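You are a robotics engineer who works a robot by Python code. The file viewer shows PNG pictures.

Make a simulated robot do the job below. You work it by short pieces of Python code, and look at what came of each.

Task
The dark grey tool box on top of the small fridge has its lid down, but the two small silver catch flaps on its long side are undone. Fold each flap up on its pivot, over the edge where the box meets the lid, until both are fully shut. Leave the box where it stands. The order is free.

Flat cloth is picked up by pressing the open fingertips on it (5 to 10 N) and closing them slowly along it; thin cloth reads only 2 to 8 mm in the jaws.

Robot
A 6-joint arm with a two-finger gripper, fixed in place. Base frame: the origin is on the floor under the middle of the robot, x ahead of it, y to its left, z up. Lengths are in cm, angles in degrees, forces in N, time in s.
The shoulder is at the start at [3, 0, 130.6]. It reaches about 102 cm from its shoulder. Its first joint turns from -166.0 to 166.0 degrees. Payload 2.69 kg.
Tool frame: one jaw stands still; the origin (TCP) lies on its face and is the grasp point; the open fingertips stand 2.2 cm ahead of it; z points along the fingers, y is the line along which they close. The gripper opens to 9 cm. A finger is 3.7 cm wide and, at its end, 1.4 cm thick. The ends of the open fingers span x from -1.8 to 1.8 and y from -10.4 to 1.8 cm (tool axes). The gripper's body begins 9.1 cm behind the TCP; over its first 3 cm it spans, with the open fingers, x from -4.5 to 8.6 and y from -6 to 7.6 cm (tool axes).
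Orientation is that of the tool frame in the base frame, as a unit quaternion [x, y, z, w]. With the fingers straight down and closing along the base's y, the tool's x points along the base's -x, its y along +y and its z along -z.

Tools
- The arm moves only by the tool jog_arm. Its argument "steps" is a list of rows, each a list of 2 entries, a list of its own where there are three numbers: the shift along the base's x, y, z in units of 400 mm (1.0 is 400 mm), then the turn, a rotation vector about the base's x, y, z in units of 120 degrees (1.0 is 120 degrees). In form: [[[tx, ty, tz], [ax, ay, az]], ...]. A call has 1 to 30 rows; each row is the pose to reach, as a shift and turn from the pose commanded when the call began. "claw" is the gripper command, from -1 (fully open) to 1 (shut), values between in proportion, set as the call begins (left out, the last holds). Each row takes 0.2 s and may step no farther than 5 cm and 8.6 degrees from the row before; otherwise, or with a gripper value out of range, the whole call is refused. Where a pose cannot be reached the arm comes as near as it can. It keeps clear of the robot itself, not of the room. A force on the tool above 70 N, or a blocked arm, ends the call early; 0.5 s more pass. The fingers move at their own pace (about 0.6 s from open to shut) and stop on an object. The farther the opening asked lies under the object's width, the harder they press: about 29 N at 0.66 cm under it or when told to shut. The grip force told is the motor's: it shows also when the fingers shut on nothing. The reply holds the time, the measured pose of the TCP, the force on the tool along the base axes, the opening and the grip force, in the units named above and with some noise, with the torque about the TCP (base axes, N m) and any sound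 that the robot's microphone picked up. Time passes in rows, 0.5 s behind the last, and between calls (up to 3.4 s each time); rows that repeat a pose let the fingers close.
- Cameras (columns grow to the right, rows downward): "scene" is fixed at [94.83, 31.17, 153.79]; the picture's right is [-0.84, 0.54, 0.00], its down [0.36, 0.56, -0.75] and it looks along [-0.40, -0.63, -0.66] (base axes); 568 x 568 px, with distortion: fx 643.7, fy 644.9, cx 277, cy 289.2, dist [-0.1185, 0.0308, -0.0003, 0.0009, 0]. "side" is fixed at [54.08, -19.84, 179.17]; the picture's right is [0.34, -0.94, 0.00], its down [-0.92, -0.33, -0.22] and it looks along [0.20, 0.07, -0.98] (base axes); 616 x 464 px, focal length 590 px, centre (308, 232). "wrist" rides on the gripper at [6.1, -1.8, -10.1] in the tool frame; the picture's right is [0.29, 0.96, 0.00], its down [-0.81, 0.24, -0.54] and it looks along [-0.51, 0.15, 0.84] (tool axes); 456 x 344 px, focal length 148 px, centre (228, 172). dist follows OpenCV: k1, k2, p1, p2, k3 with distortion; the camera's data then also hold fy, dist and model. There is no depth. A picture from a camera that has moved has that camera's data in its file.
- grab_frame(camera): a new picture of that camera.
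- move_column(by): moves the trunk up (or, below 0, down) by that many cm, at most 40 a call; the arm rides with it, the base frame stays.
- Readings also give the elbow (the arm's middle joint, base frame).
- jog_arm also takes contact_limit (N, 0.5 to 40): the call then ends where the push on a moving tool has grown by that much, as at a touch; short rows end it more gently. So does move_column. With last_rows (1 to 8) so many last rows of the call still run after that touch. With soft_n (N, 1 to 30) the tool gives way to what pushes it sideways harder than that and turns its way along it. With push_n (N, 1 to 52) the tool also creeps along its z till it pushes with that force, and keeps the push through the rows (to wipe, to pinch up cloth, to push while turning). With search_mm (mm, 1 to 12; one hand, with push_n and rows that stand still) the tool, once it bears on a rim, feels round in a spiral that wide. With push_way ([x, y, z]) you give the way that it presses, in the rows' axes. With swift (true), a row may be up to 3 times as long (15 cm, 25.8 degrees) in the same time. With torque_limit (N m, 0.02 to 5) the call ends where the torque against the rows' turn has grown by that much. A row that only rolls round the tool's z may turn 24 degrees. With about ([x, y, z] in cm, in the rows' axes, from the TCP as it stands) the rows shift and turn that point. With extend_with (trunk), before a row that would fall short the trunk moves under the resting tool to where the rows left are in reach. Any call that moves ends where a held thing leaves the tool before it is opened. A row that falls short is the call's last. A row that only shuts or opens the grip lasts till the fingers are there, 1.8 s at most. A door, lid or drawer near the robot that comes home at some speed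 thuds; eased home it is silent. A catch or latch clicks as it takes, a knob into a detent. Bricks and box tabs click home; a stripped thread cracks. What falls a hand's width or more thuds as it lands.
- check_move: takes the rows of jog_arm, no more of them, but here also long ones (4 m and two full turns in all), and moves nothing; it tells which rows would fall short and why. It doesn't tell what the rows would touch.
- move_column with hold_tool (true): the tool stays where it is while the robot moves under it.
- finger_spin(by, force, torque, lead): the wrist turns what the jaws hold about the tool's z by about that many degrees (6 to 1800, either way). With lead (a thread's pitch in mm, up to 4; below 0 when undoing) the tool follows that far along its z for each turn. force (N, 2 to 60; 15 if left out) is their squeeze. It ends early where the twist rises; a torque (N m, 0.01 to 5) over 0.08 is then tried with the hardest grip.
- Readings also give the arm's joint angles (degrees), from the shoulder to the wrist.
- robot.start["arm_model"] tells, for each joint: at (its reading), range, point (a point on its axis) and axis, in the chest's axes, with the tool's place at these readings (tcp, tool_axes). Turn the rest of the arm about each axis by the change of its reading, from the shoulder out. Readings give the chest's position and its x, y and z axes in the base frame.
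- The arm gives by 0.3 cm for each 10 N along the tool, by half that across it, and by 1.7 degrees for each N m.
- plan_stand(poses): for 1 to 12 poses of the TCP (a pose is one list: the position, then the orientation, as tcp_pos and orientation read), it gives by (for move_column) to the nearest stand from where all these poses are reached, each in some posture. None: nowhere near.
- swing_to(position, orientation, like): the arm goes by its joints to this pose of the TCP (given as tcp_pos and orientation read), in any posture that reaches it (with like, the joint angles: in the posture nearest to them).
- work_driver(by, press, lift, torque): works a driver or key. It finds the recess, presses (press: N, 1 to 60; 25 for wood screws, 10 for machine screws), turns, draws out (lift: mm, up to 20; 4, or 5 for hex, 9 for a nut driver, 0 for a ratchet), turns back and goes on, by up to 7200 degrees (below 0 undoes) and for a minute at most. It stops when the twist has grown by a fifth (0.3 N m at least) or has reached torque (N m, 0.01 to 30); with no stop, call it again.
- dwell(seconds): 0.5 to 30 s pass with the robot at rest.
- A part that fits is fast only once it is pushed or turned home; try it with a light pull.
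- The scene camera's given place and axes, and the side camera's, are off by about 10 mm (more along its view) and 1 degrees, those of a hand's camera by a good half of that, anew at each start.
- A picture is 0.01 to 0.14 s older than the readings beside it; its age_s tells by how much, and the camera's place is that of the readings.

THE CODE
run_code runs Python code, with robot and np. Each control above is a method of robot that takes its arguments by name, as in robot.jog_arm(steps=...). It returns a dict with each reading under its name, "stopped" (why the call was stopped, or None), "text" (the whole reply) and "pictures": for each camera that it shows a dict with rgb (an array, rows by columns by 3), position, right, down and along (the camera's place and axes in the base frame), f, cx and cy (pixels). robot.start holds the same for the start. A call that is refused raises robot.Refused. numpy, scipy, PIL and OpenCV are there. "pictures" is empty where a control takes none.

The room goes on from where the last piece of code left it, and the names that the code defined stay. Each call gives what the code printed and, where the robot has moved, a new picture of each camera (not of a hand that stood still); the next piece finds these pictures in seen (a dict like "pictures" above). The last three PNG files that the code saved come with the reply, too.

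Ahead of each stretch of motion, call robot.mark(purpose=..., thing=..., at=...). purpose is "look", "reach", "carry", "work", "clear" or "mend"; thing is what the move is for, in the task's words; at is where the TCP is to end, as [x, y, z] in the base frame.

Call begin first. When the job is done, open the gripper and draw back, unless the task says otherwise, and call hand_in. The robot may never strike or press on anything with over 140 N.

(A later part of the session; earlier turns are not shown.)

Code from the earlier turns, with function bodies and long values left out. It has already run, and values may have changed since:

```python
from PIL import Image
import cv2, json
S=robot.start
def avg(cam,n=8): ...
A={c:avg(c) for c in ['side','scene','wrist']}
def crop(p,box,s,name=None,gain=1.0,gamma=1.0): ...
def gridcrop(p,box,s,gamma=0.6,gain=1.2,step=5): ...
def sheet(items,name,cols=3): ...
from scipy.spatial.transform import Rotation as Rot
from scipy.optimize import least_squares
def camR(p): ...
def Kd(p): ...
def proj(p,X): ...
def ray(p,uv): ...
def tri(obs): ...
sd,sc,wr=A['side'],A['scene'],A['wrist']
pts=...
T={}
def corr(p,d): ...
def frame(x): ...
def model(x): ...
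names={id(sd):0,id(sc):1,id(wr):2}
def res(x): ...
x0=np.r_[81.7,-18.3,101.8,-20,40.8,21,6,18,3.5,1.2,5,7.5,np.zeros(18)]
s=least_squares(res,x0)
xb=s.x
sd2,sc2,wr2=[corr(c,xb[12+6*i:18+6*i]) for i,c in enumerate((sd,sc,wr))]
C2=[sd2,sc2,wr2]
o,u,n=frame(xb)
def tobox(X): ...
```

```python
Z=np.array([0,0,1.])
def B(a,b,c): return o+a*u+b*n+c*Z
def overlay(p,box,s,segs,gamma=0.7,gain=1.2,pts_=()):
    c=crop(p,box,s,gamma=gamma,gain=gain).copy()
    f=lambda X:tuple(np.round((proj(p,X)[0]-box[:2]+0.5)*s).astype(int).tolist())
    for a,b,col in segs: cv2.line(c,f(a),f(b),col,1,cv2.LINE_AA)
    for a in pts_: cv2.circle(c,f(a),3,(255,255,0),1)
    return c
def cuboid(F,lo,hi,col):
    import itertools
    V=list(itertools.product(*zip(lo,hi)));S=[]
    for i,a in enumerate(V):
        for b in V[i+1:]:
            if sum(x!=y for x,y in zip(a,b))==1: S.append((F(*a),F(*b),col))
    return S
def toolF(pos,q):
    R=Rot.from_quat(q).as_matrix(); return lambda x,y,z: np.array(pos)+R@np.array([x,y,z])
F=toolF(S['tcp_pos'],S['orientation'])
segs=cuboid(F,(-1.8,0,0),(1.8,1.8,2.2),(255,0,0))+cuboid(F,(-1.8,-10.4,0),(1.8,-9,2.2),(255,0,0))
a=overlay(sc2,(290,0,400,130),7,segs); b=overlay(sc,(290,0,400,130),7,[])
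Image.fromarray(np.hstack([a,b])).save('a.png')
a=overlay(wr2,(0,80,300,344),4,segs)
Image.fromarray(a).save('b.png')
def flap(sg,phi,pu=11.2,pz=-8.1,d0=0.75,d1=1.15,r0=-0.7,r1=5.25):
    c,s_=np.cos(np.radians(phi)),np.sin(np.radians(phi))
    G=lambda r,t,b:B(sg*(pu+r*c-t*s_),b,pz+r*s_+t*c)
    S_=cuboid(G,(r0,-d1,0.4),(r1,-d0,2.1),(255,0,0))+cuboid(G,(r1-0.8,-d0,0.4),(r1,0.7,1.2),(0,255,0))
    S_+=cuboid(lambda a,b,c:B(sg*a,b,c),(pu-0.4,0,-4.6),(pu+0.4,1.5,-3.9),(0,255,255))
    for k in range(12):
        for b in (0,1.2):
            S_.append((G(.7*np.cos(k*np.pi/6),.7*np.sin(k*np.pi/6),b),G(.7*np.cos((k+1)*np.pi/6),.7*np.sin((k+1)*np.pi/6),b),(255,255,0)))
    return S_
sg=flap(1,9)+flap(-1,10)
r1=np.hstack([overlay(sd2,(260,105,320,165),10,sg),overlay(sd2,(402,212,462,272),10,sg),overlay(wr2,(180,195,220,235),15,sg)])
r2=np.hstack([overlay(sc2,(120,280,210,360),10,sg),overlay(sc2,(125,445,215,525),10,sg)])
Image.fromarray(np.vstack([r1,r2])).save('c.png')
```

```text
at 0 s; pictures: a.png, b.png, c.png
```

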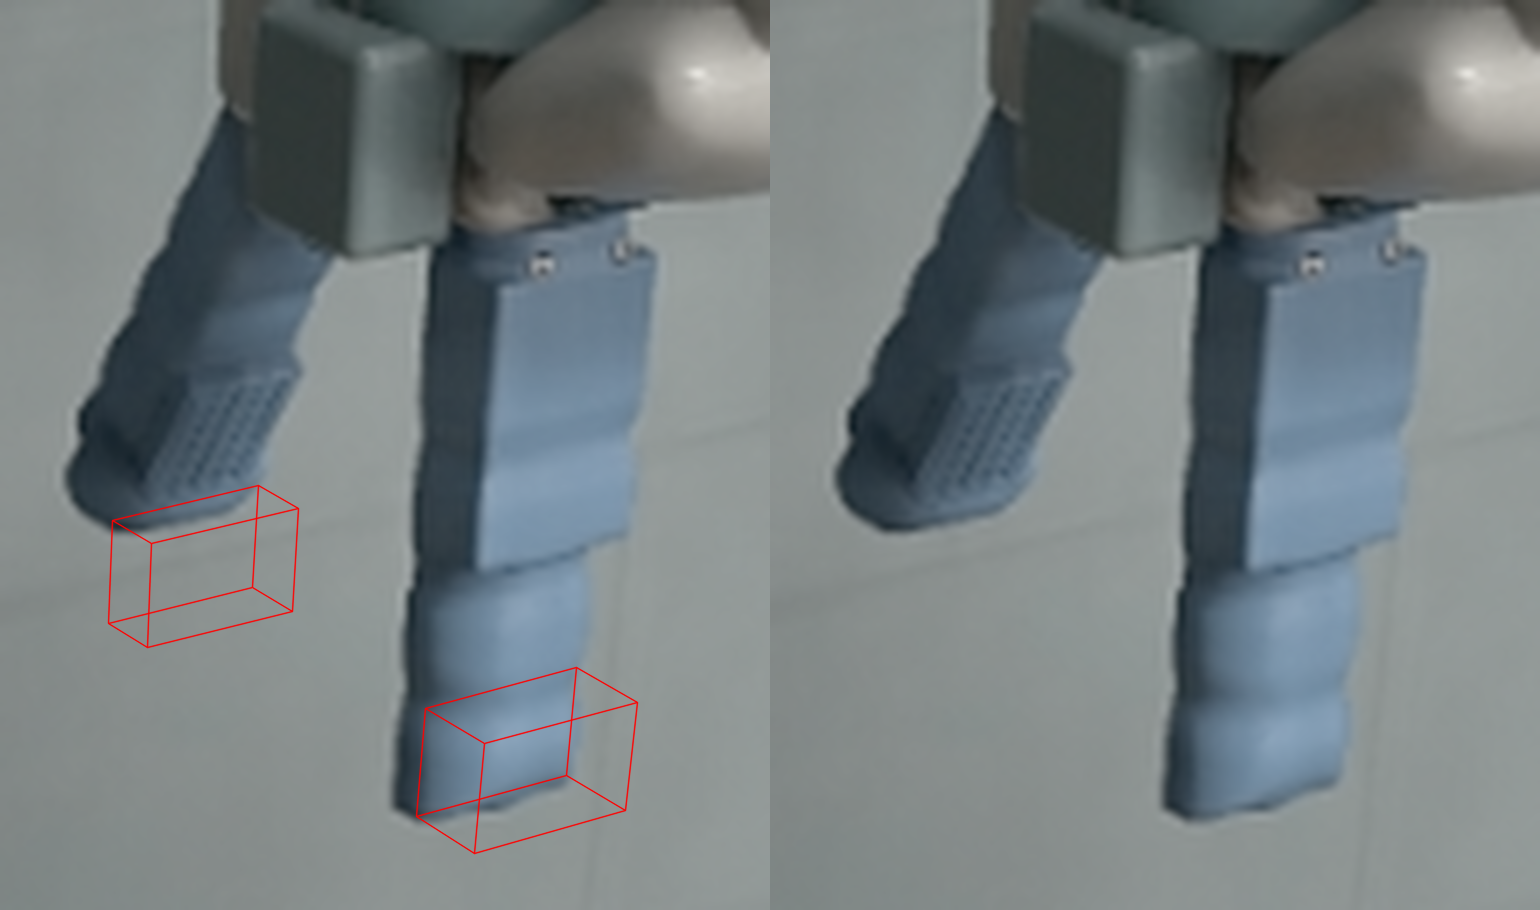

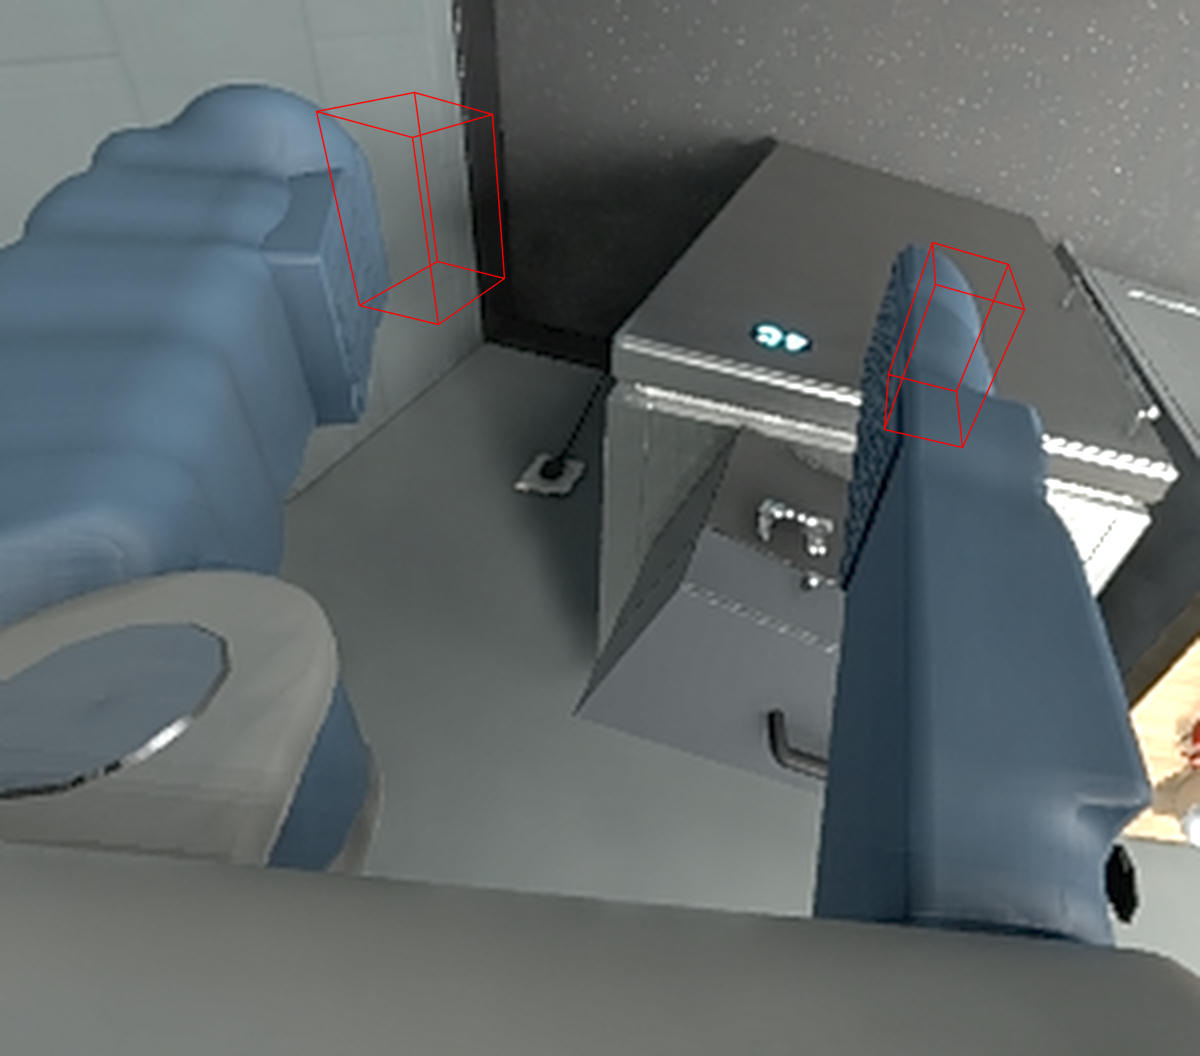

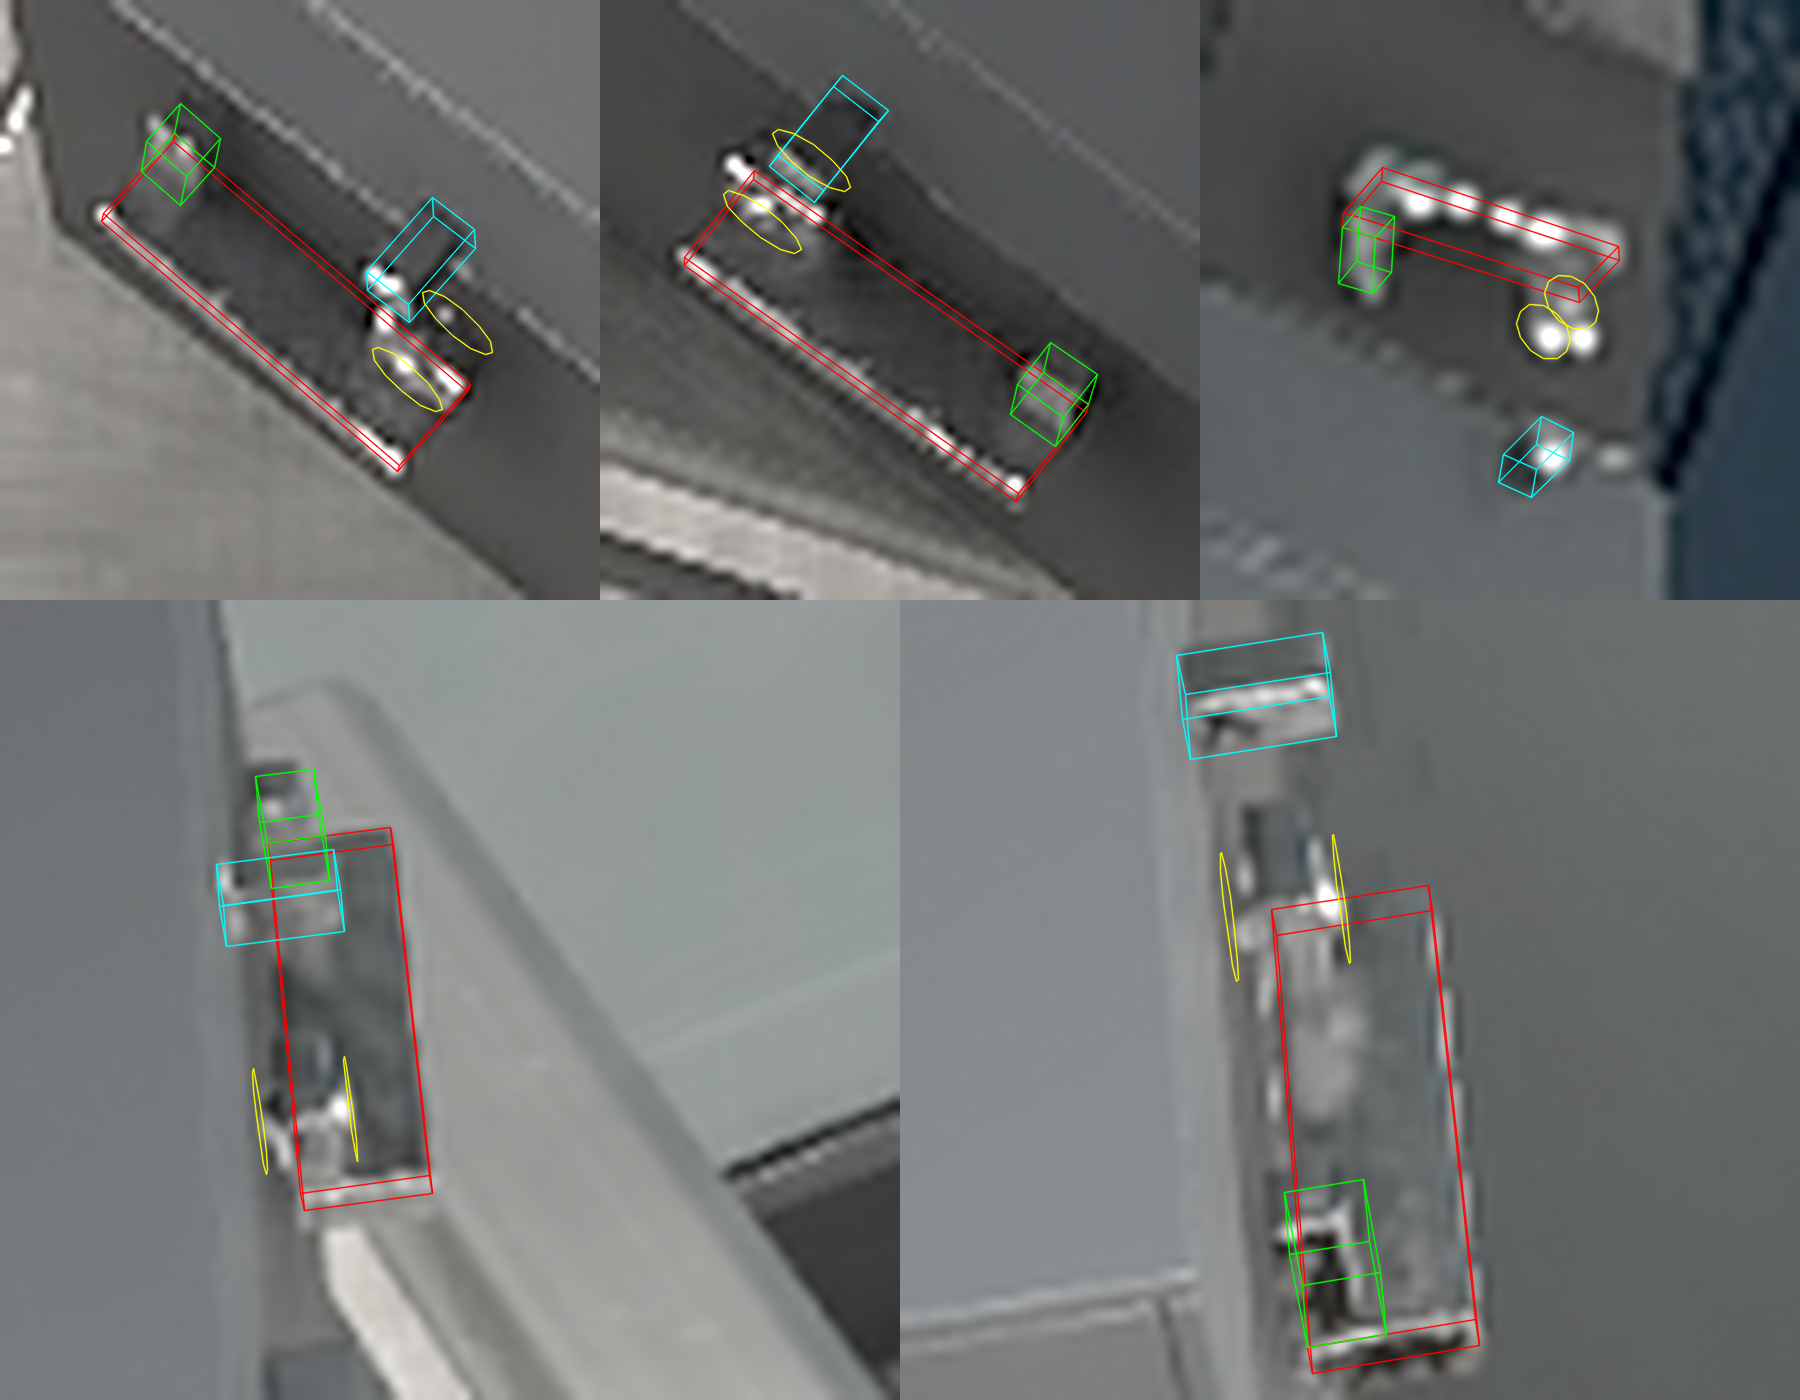

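```python
TH=np.radians(30)
tz=-n*np.cos(TH)-Z*np.sin(TH); ty=u.copy(); tx=np.cross(ty,tz)
RW=np.column_stack([tx,ty,tz]); QW=Rot.from_matrix(RW).as_quat(); print(RW,QW)
PU,PZ=11.15,-7.9
def Parc(sg,phi,r=3.9,t=-1.35):
    c,s_=np.cos(np.radians(phi)),np.sin(np.radians(phi))
    return sg*(PU+r*c-t*s_),PZ+r*s_+t*c
PT={-1:np.array([-1.8,1.0,0.35]),1:np.array([-1.8,-1.3,0.35])}   # pushing spot on the shut fingers
def tcp_for(sg,phi,nn=2.1,**k):
    a,c=Parc(sg,phi,**k); return B(a,nn,c)-RW@PT[sg]
cmd_p=np.array(S['tcp_pos'],float); cmd_R=Rot.from_quat(S['orientation'])
def rows(poses):
    return [[((np.array(p)-cmd_p)/40).tolist(),(np.degrees((R*cmd_R.inv()).as_rotvec())/120).tolist()] for p,R in poses]
RWr=Rot.from_matrix(RW)
keys=[tcp_for(-1,-6,6.0),tcp_for(-1,-6),tcp_for(-1,45),tcp_for(-1,90),tcp_for(-1,90,6),tcp_for(1,-6,6),tcp_for(1,-6),tcp_for(1,45),tcp_for(1,90),tcp_for(1,90,12)]
for k in keys: print(k,tobox(k))
print(robot.check_move(steps=rows([(k,RWr) for k in keys]))['text'])
print(robot.plan_stand(poses=[list(k)+list(QW) for k in keys])['text'])
for k,ob in {'doorL':[(sd2,(205,205)),(sc2,(342,556))],'doorR':[(sd2,(522,312)),(sc2,(153,289))]}.items(): print(k,tri(ob))
```

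```text
[[-0.47  0.35  0.81]
 [ 0.17  0.94 -0.3 ]
 [-0.87  0.   -0.5 ]] [ 0.15  0.85 -0.09  0.49]
[ 69.27 -30.73  91.38] [-15.89   7.2  -11.03]
[ 72.93 -32.08  91.38] [-15.89   3.3  -11.03]
[ 72.94 -32.05  94.93] [-15.86   3.3   -7.48]
[ 73.75 -29.84  97.03] [-13.5    3.3   -5.38]
[ 70.1  -28.49  97.03] [-13.5    7.2   -5.38]
[80.37 -0.63 91.38] [ 16.19   7.2  -11.03]
[84.03 -1.98 91.38] [ 16.19   3.3  -11.03]
[84.02 -2.01 94.93] [16.16  3.3  -7.48]
[83.2  -4.22 97.03] [13.8   3.3  -5.38]
[73.91 -0.8  97.03] [13.8  13.2  -5.38]
would fall short: row 1, 2, 3, 4, 5, 6, 7, 8, 9, 10 (row 1: joint 6 at its end (1 is at the shoulder); short by 8.1 cm and 15.0 degrees; another posture of the arm reaches the last pose; with extend_with the robot looks for a place from which the rows are in reach)
by: -20.0
doorL (array([71.39,  5.85, 85.11]), [array([-5.4,  2.8]), array([-8.9, -1.2])])
doorR (array([ 71.01, -47.49,  85.53]), [array([-7.5,  5.4]), array([-8.4, -2.3])])
at 0 s; pictures: scene, wrist, side
```

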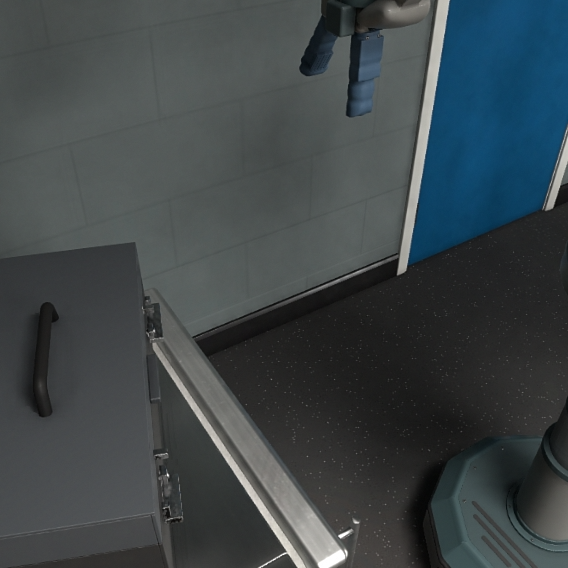

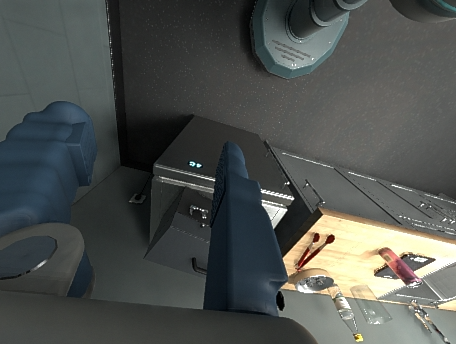

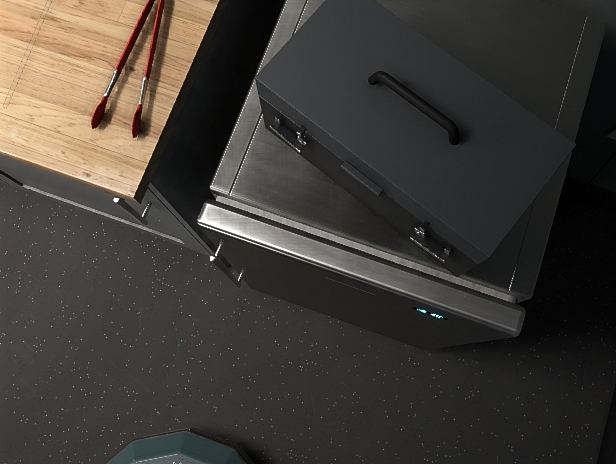

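```python
AM=S['arm_model']; CP=np.array(S['chest position']); CA=np.array(S['chest axes']).T
q0=np.array(AM['at']); act=[0,1,3,4,5,6]
def fk(q,dz=0,full=False):
    R=np.eye(3);t=np.zeros(3);J=[]
    for i in range(7):
        pt=np.array(AM['point'][i]); J.append(CP+Z*dz+CA@(R@pt+t))
        if i==2: continue
        a=np.array(AM['axis'][i]);a/=np.linalg.norm(a)
        Ri=Rot.from_rotvec(a*np.radians(q[i]-q0[i])).as_matrix()
        t=R@(pt-Ri@pt)+t; R=R@Ri
    p=CP+Z*dz+CA@(R@np.array(AM['tcp'])+t); Rt=CA@R@np.array(AM['tool_axes']).T
    return (p,Rt,J) if full else (p,Rt)
def ik(p,R,qi,dz=0):
    def f(x):
        q=np.zeros(7);q[act]=x;pp,RR=fk(q,dz)
        return np.r_[pp-p,20*Rot.from_matrix(RR@R.T).as_rotvec()]
    s=least_squares(f,np.array(qi)[act]);q=np.zeros(7);q[act]=s.x;return q,np.abs(s.fun).max()
print(fk(q0))
for dz in (0,-10,-20,-30,-37):
    print('dz',dz)
    for qi in ([20,50,0,90,0,-20,0],):
        for k in (keys[0],keys[1],keys[3],keys[5],keys[6],keys[8]):
            q,e=ik(k,RW,qi,dz);print(q,round(e,2));qi=q
```

```text
(array([ 43.11, -30.13, 118.48]), array([[-1.,  0.,  0.],
       [ 0.,  1., -0.],
       [-0., -0., -1.]]))
dz 0
[ 26.67  72.97   0.    93.34  -7.69 -46.41   2.09] 0.0
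[ 26.22  75.12   0.    85.25  -7.99 -40.5    3.08] 0.0
[ 23.81  67.68   0.    91.    -4.94 -38.73   2.07] 0.0
[ -6.35  76.46   0.    80.77  36.68 -40.46 -15.49] 0.0
[ -4.73  79.33   0.    72.03  39.14 -35.39 -20.46] 0.0
[ -2.7   71.23   0.    80.23  36.18 -34.88 -19.02] 0.0
dz -10
[ 26.67  59.88   0.   101.71  -8.37 -41.73   3.04] 0.0
[ 26.22  62.37   0.    93.78  -8.76 -36.34   4.07] 0.0
[ 23.81  55.42   0.    97.28  -5.71 -32.78   3.01] 0.0
[ -6.34  63.84   0.    89.47  39.67 -37.38 -19.34] 0.0
[ -4.73  66.81   0.    81.23  42.33 -32.88 -24.31] 0.0
[ -2.7   59.43   0.    86.78  41.27 -30.78 -25.07] 0.0
dz -20
[ 26.67  47.47   0.   106.32  -9.97 -34.03   5.06] 0.0
[ 26.22  50.57   0.    98.41 -10.64 -29.26   6.3 ] 0.0
[ 23.81  44.25   0.    99.78  -7.56 -24.17   5.11] 0.0
[ -6.34  52.3    0.    94.15  46.41 -32.35 -27.54] 0.0
[ -4.73  55.67   0.    86.08  50.   -28.51 -33.22] 0.0
[ -2.7   48.97   0.    89.35  52.07 -25.34 -37.28] 0.0
dz -30
[ 26.67  36.24   0.   107.2  -13.84 -23.9    9.47] 0.0
[ 26.22  40.07   0.    99.28 -15.39 -19.88  11.51] 0.0
[ 23.81  34.71   0.    98.54 -13.28 -13.56  11.13] 0.0
[ -6.34  42.14   0.    95.03  59.55 -26.71 -42.6 ] 0.0
[ -4.73  46.04   0.    86.98  65.07 -23.77 -49.97] 0.0
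[ -2.7   40.22   0.    88.09  73.19 -20.64 -60.16] 0.0
dz -37
[ 26.67  29.47   0.   105.58 -20.74 -15.87  16.79] 0.0
[ 26.22  33.81   0.    97.67 -24.73 -12.46  21.21] 0.0
[ 23.81  29.34   0.    95.45 -33.16  -5.65  31.24] 0.0
[ -6.34  36.12   0.    93.4   74.56 -23.7  -59.17] 0.0
[ -4.73  40.42   0.    85.31  81.82 -21.67 -68.11] 0.0
[ -2.7   35.4    0.    84.89  95.03 -19.8  -83.4 ] 0.0
at 0 s; pictures: none, as the robot has not moved
```

```python
qs,_=ik(cmd_p,cmd_R.as_matrix(),q0)
qg,_=ik(keys[0],RW,[26,73,0,93,-7,-46,2])
def ease(N): 
    t=np.arange(1,N+1)/N; return 0.5-0.5*np.cos(np.pi*t)
path=[]
for s_ in ease(16):
    p,R=fk(qs+(qg-qs)*s_); path.append((p,Rot.from_matrix(R)))
path[-1]=(keys[0],RWr)
pp=cmd_p;RR=cmd_R
for p,R in path:
    print(p,tobox(p),round(np.linalg.norm(p-pp),2),round(np.degrees((R*RR.inv()).magnitude()),1));pp=p;RR=R
print(robot.check_move(steps=rows(path))['text'])
print(robot.check_move(steps=rows(path+[(k,RWr) for k in keys[1:]]))['text'])
```

```text
[ 43.81 -30.55 117.95] [-24.53  31.15  15.54] 0.51 0.6
[ 44.85 -31.07 116.99] [-24.66  30.    14.58] 1.5 1.8
[ 46.52 -31.85 115.45] [-24.81  28.16  13.04] 2.4 3.0
[ 48.73 -32.79 113.42] [-24.93  25.76  11.01] 3.15 4.0
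[ 51.36 -33.74 111.01] [-24.91  22.96   8.59] 3.7 4.9
[ 54.25 -34.56 108.35] [-24.68  19.97   5.93] 4.01 5.5
[ 57.22 -35.12 105.58] [-24.18  16.99   3.17] 4.09 6.0
[ 60.07 -35.33 102.84] [-23.39  14.25   0.43] 3.96 6.3
[ 62.64 -35.15 100.26] [-22.34  11.89  -2.15] 3.65 6.4
[ 64.8  -34.64  97.93] [-21.1   10.04  -4.48] 3.22 6.2
[ 66.49 -33.87  95.92] [-19.79   8.73  -6.49] 2.74 5.8
[ 67.7  -32.97  94.27] [-18.54   7.9   -8.14] 2.24 5.2
[ 68.5  -32.1   92.99] [-17.44   7.45  -9.42] 1.74 4.3
[ 68.97 -31.37  92.09] [-16.6    7.27 -10.32] 1.25 3.2
[ 69.2  -30.89  91.56] [-16.07   7.21 -10.86] 0.75 2.0
[ 69.27 -30.73  91.38] [-15.89   7.2  -11.03] 0.25 0.7
every row is in reach
every row is in reach
at 0 s; pictures: scene, wrist, side
```

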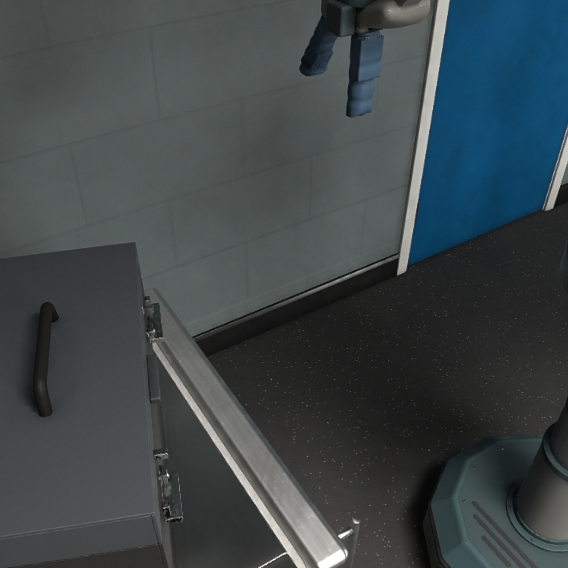

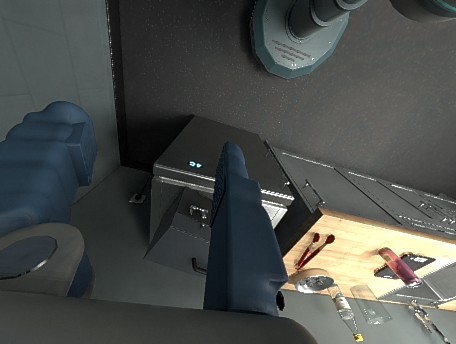

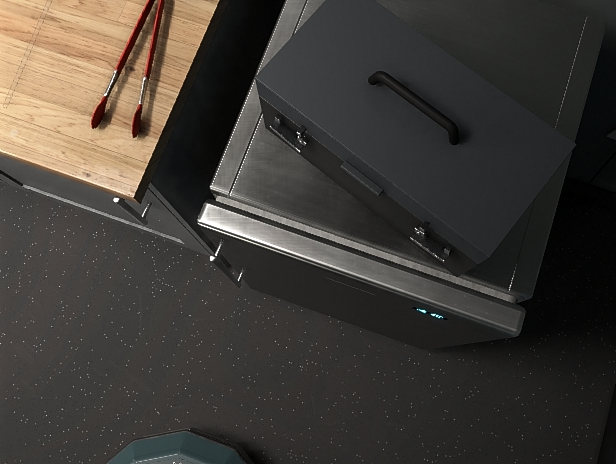

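```python
def go(poses,**k):
    global cmd_p,cmd_R,last
    r=robot.jog_arm(steps=rows(poses),**k); last=r
    if r['stopped'] is None: cmd_p=np.array(poses[-1][0]);cmd_R=poses[-1][1]
    else: cmd_p=np.array(r['tcp_pos']);cmd_R=Rot.from_quat(r['orientation'])
    print(r['text']);print('box coords',tobox(np.array(r['tcp_pos'])),'F(u,n,z)',np.array([u,n,Z])@np.array(r['contact_force']))
    return r
robot.mark(purpose='reach',thing='right catch flap of the tool box',at=keys[0].tolist())
r=go(path,claw=1)
```

```text
time: 4.2
tcp_pos: [69.24, -30.49, 91.39]
orientation: [0.153, 0.853, -0.089, 0.492]
contact_force: [-0.8, -0.3, 0.5]
moment: [-0.01, -0.01, 0.0]
grip_width: 0.02
grasp_force: 21.3
joint angles: [26.4, 72.3, 0.0, 94.9, -6.9, -47.5, 1.6]
elbow: [38.49, -17.41, 139.24]
joints allow a turn about the tool's z of: [170.0, -170.0]
trunk travel left (down, up): [-37.5, 16.5]
chest position: [0.34, -0.19, 130.62]
chest axes: [[1.0, 0.0, -0.0035], [0.0, 1.0, 0.0015], [0.0035, -0.0015, 1.0]]
box coords [-15.67   7.31 -11.02] F(u,n,z) [-0.56  0.65  0.5 ]
at 4 s; pictures: scene, wrist, side
```

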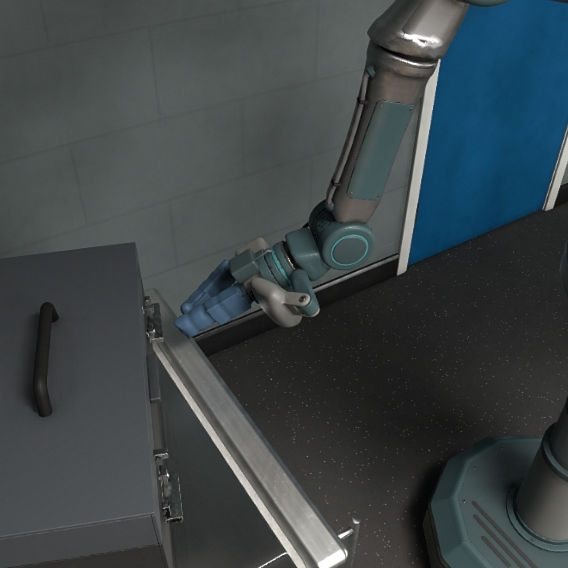

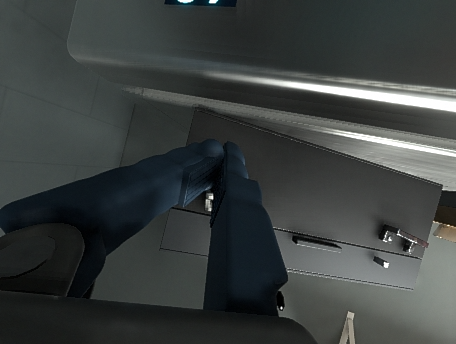

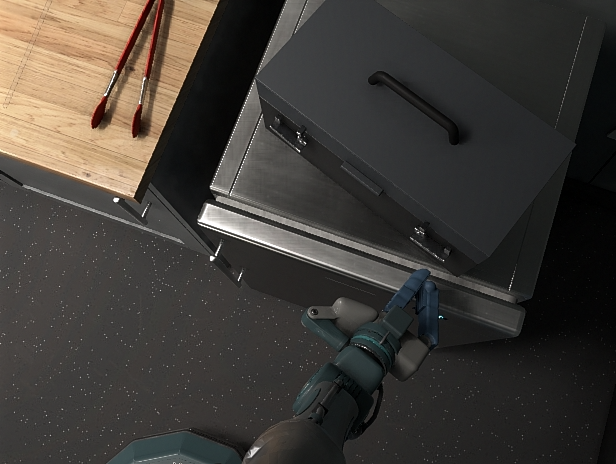

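```python
A1={c:avg(c,6) for c in ['side','scene','wrist']}
sd3=corr(A1['side'],xb[12:18]); sc3=corr(A1['scene'],xb[18:24]); wr3=A1['wrist']
print({k:v for k,v in wr3.items() if k!='rgb'})
tcp1=np.array(r['tcp_pos']);q1=r['orientation']
F=toolF(tcp1,q1)
segs=cuboid(F,(-1.8,0,0),(1.8,1.4,2.2),(255,0,0))
a=overlay(sd3,(385,215,465,315),9,segs); b=overlay(sc3,(140,270,240,370),9,segs)
Image.fromarray(np.hstack([a,b])).save('a.png')
a=gridcrop(sd3,(385,215,465,315),9); b=gridcrop(sc3,(140,270,240,370),9)
Image.fromarray(np.hstack([a,b])).save('b.png')
L,W,lh,H=xb[4:8]
bs=cuboid(B,(-L/2,-0.01,-H),(L/2,0,0),(0,255,0))+cuboid(B,(-L/2,-0.01,-lh),(L/2,0,0),(0,255,0))
Image.fromarray(overlay(wr3,(140,80,456,310),5,bs+flap(1,9)+flap(-1,10),gamma=0.6)).save('c.png')
```

```text
{'position': array([ 57.5 , -28.24,  91.12]), 'right': array([ 0.2 ,  0.95, -0.25]), 'down': array([0.03, 0.25, 0.97]), 'along': array([ 0.98, -0.2 ,  0.02]), 'f': 148.1, 'cx': 228.0, 'cy': 172.0, 'age_s': 0.026}
at 4 s; pictures: a.png, b.png, c.png
```

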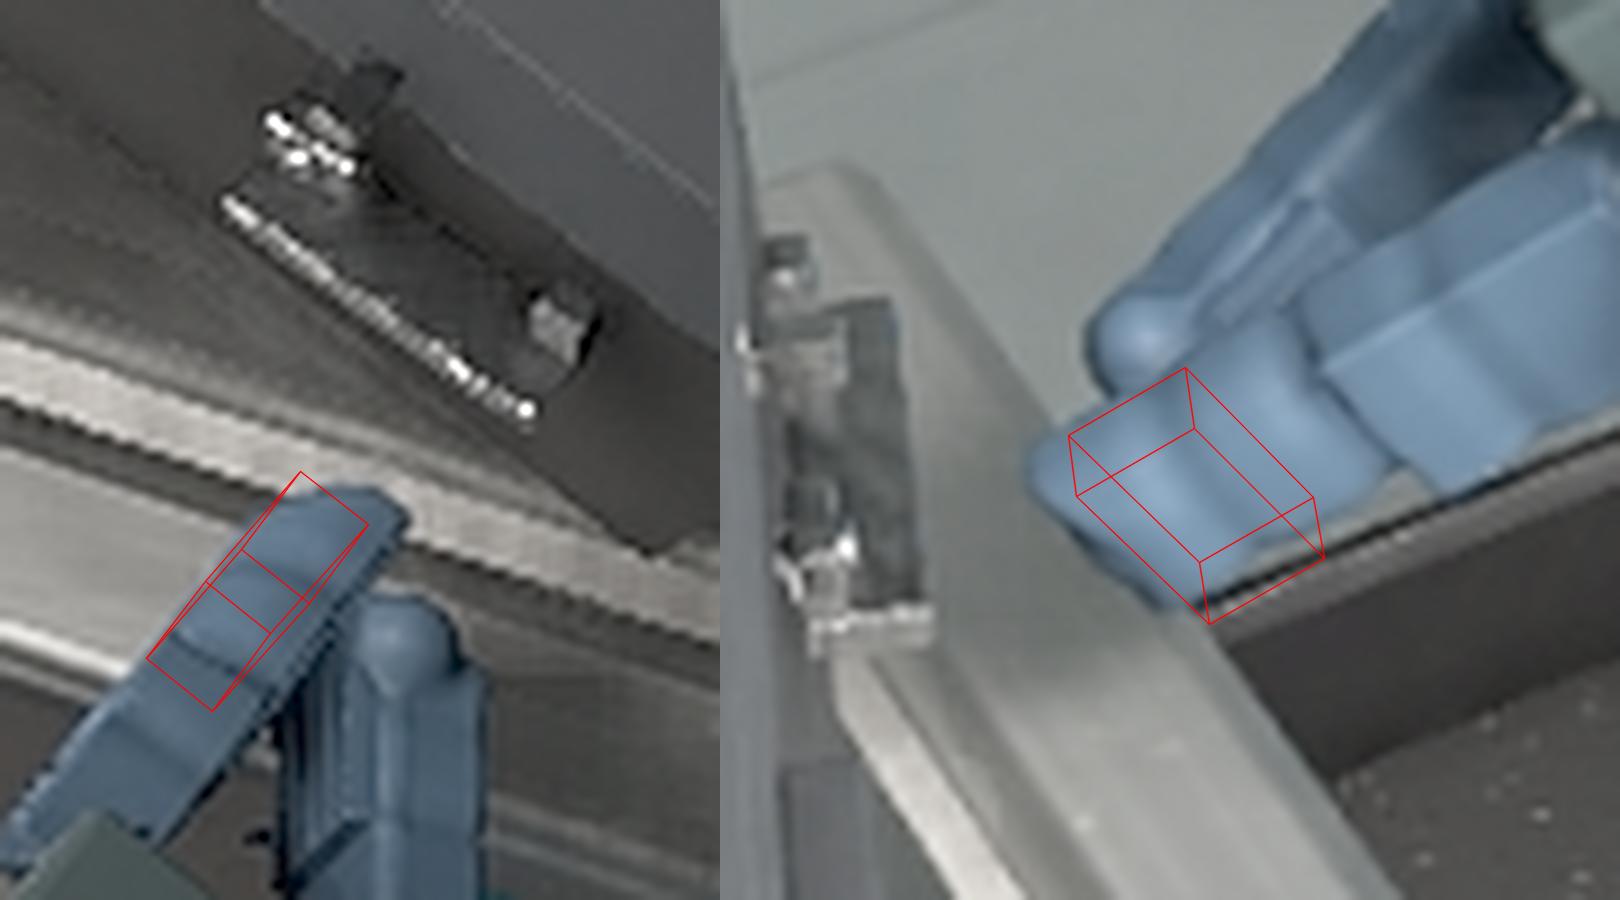

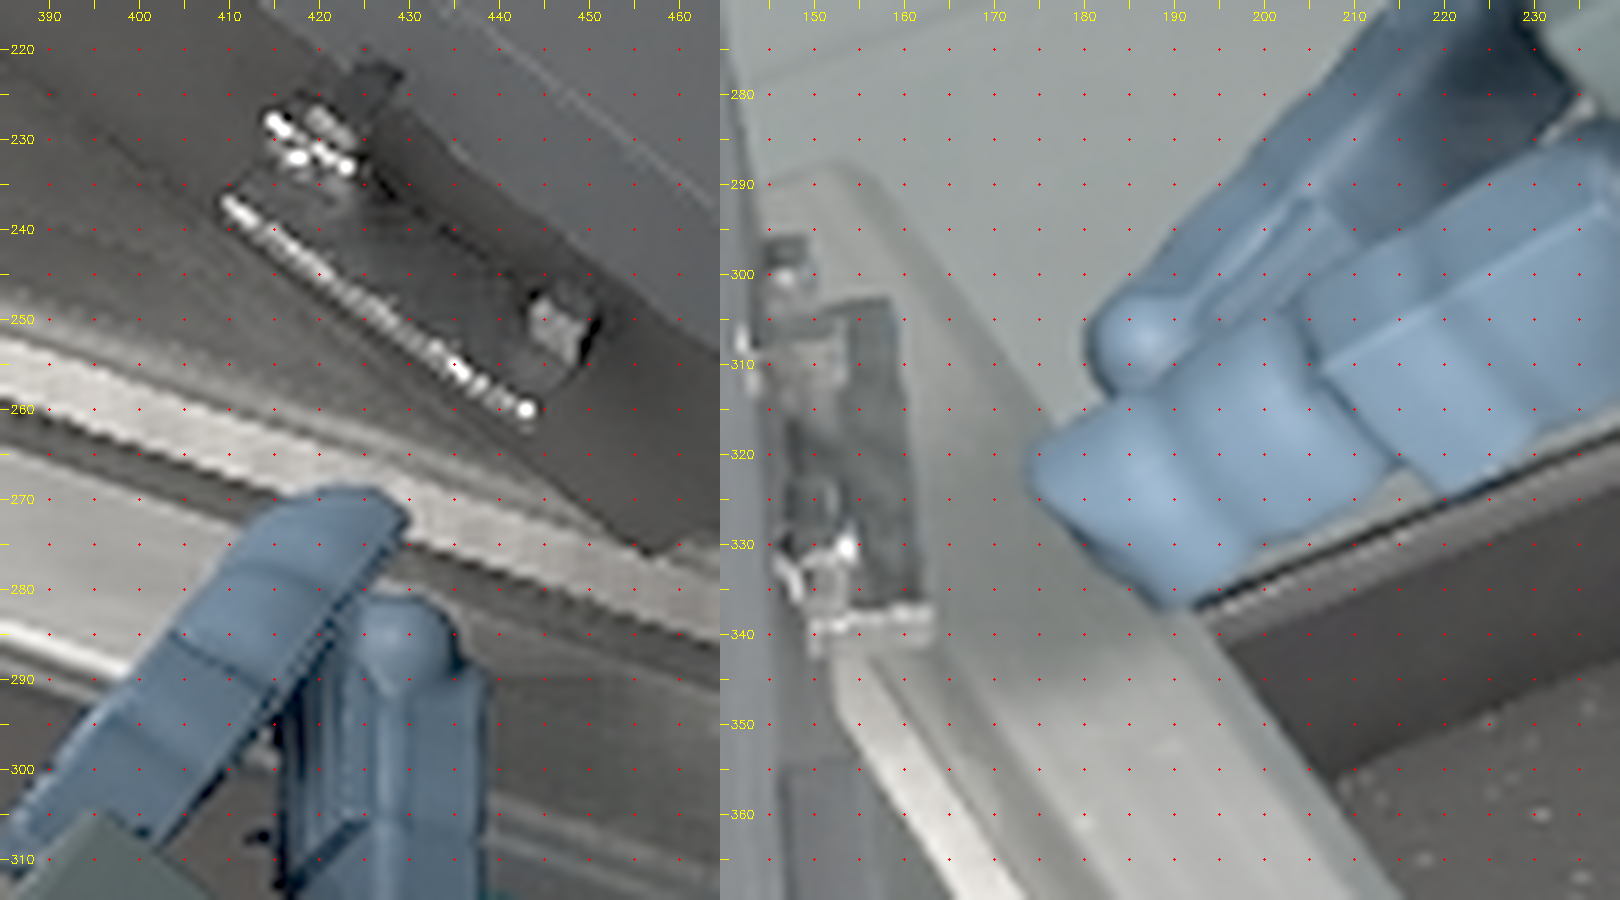

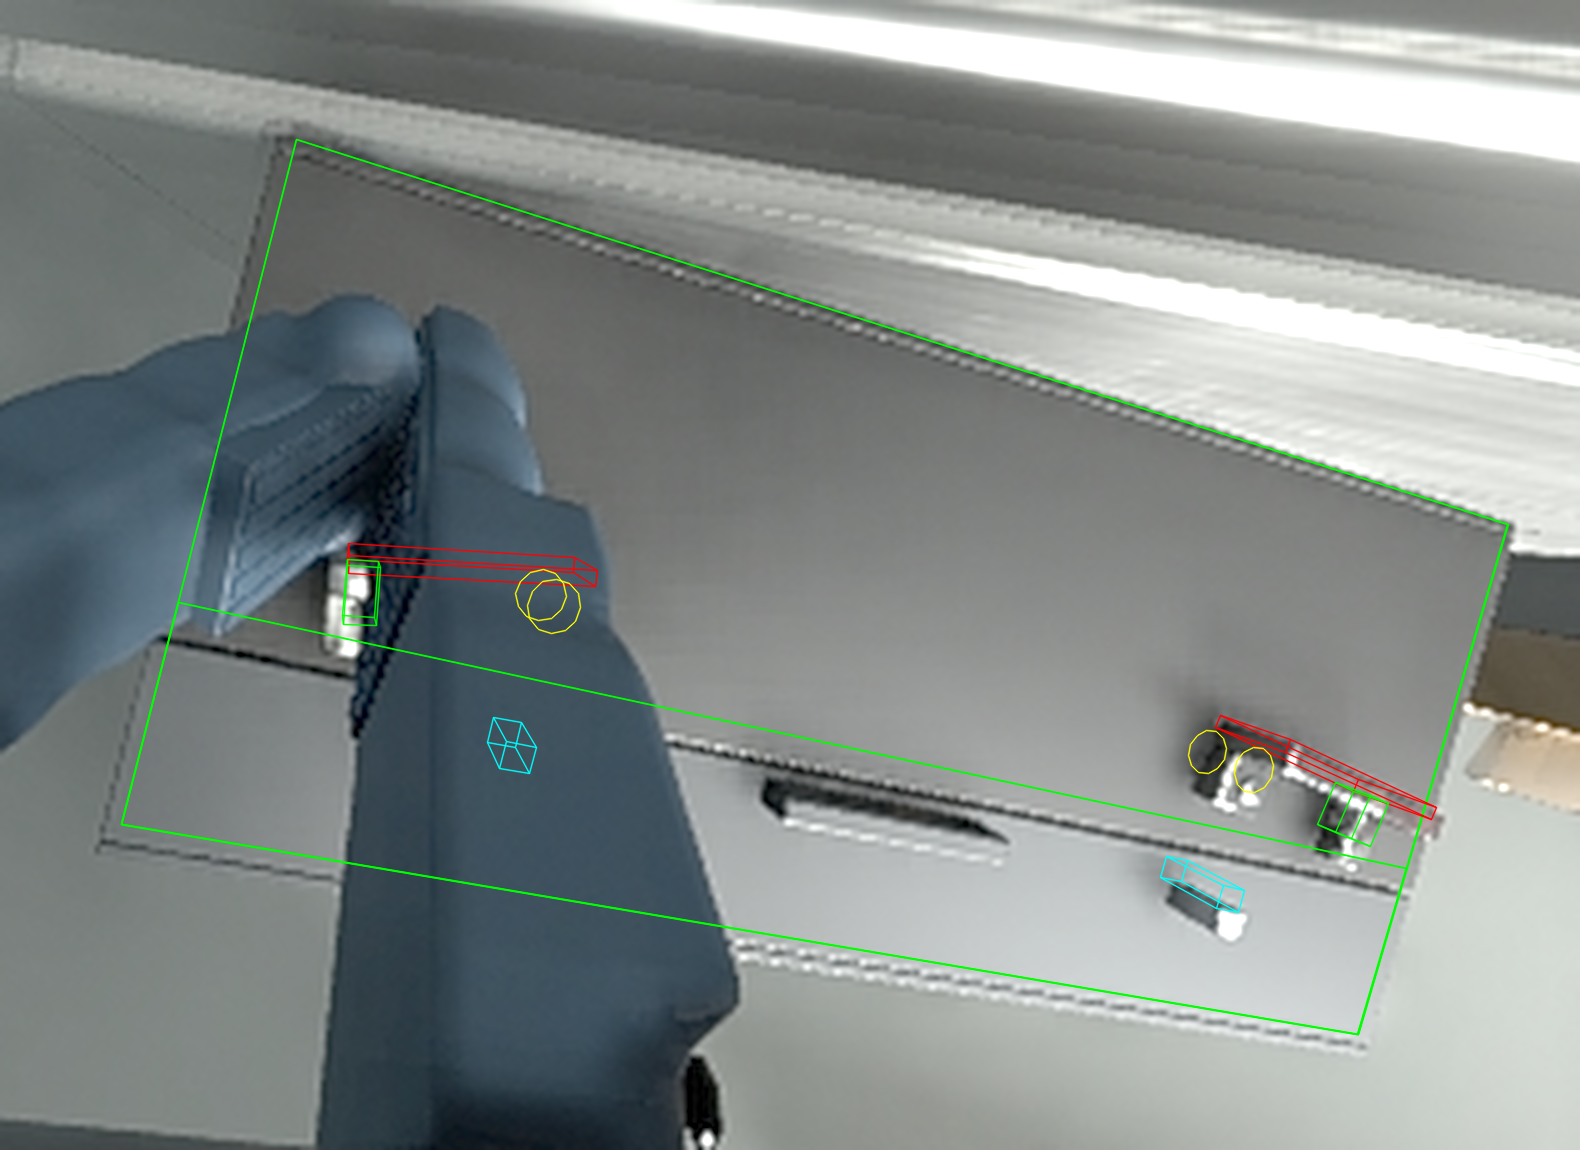

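```python
sheet([(wr3,196,110),(wr3,165,245),(wr3,172,208),(wr3,435,186),(wr3,412,275),(wr3,390,250)],'a.png')
Image.fromarray(gridcrop(wr3,(365,212,435,280),16)).save('b.png')
Image.fromarray(gridcrop(wr3,(195,130,265,220),12)).save('c.png')
```

```text
at 4 s; pictures: a.png, b.png, c.png
```

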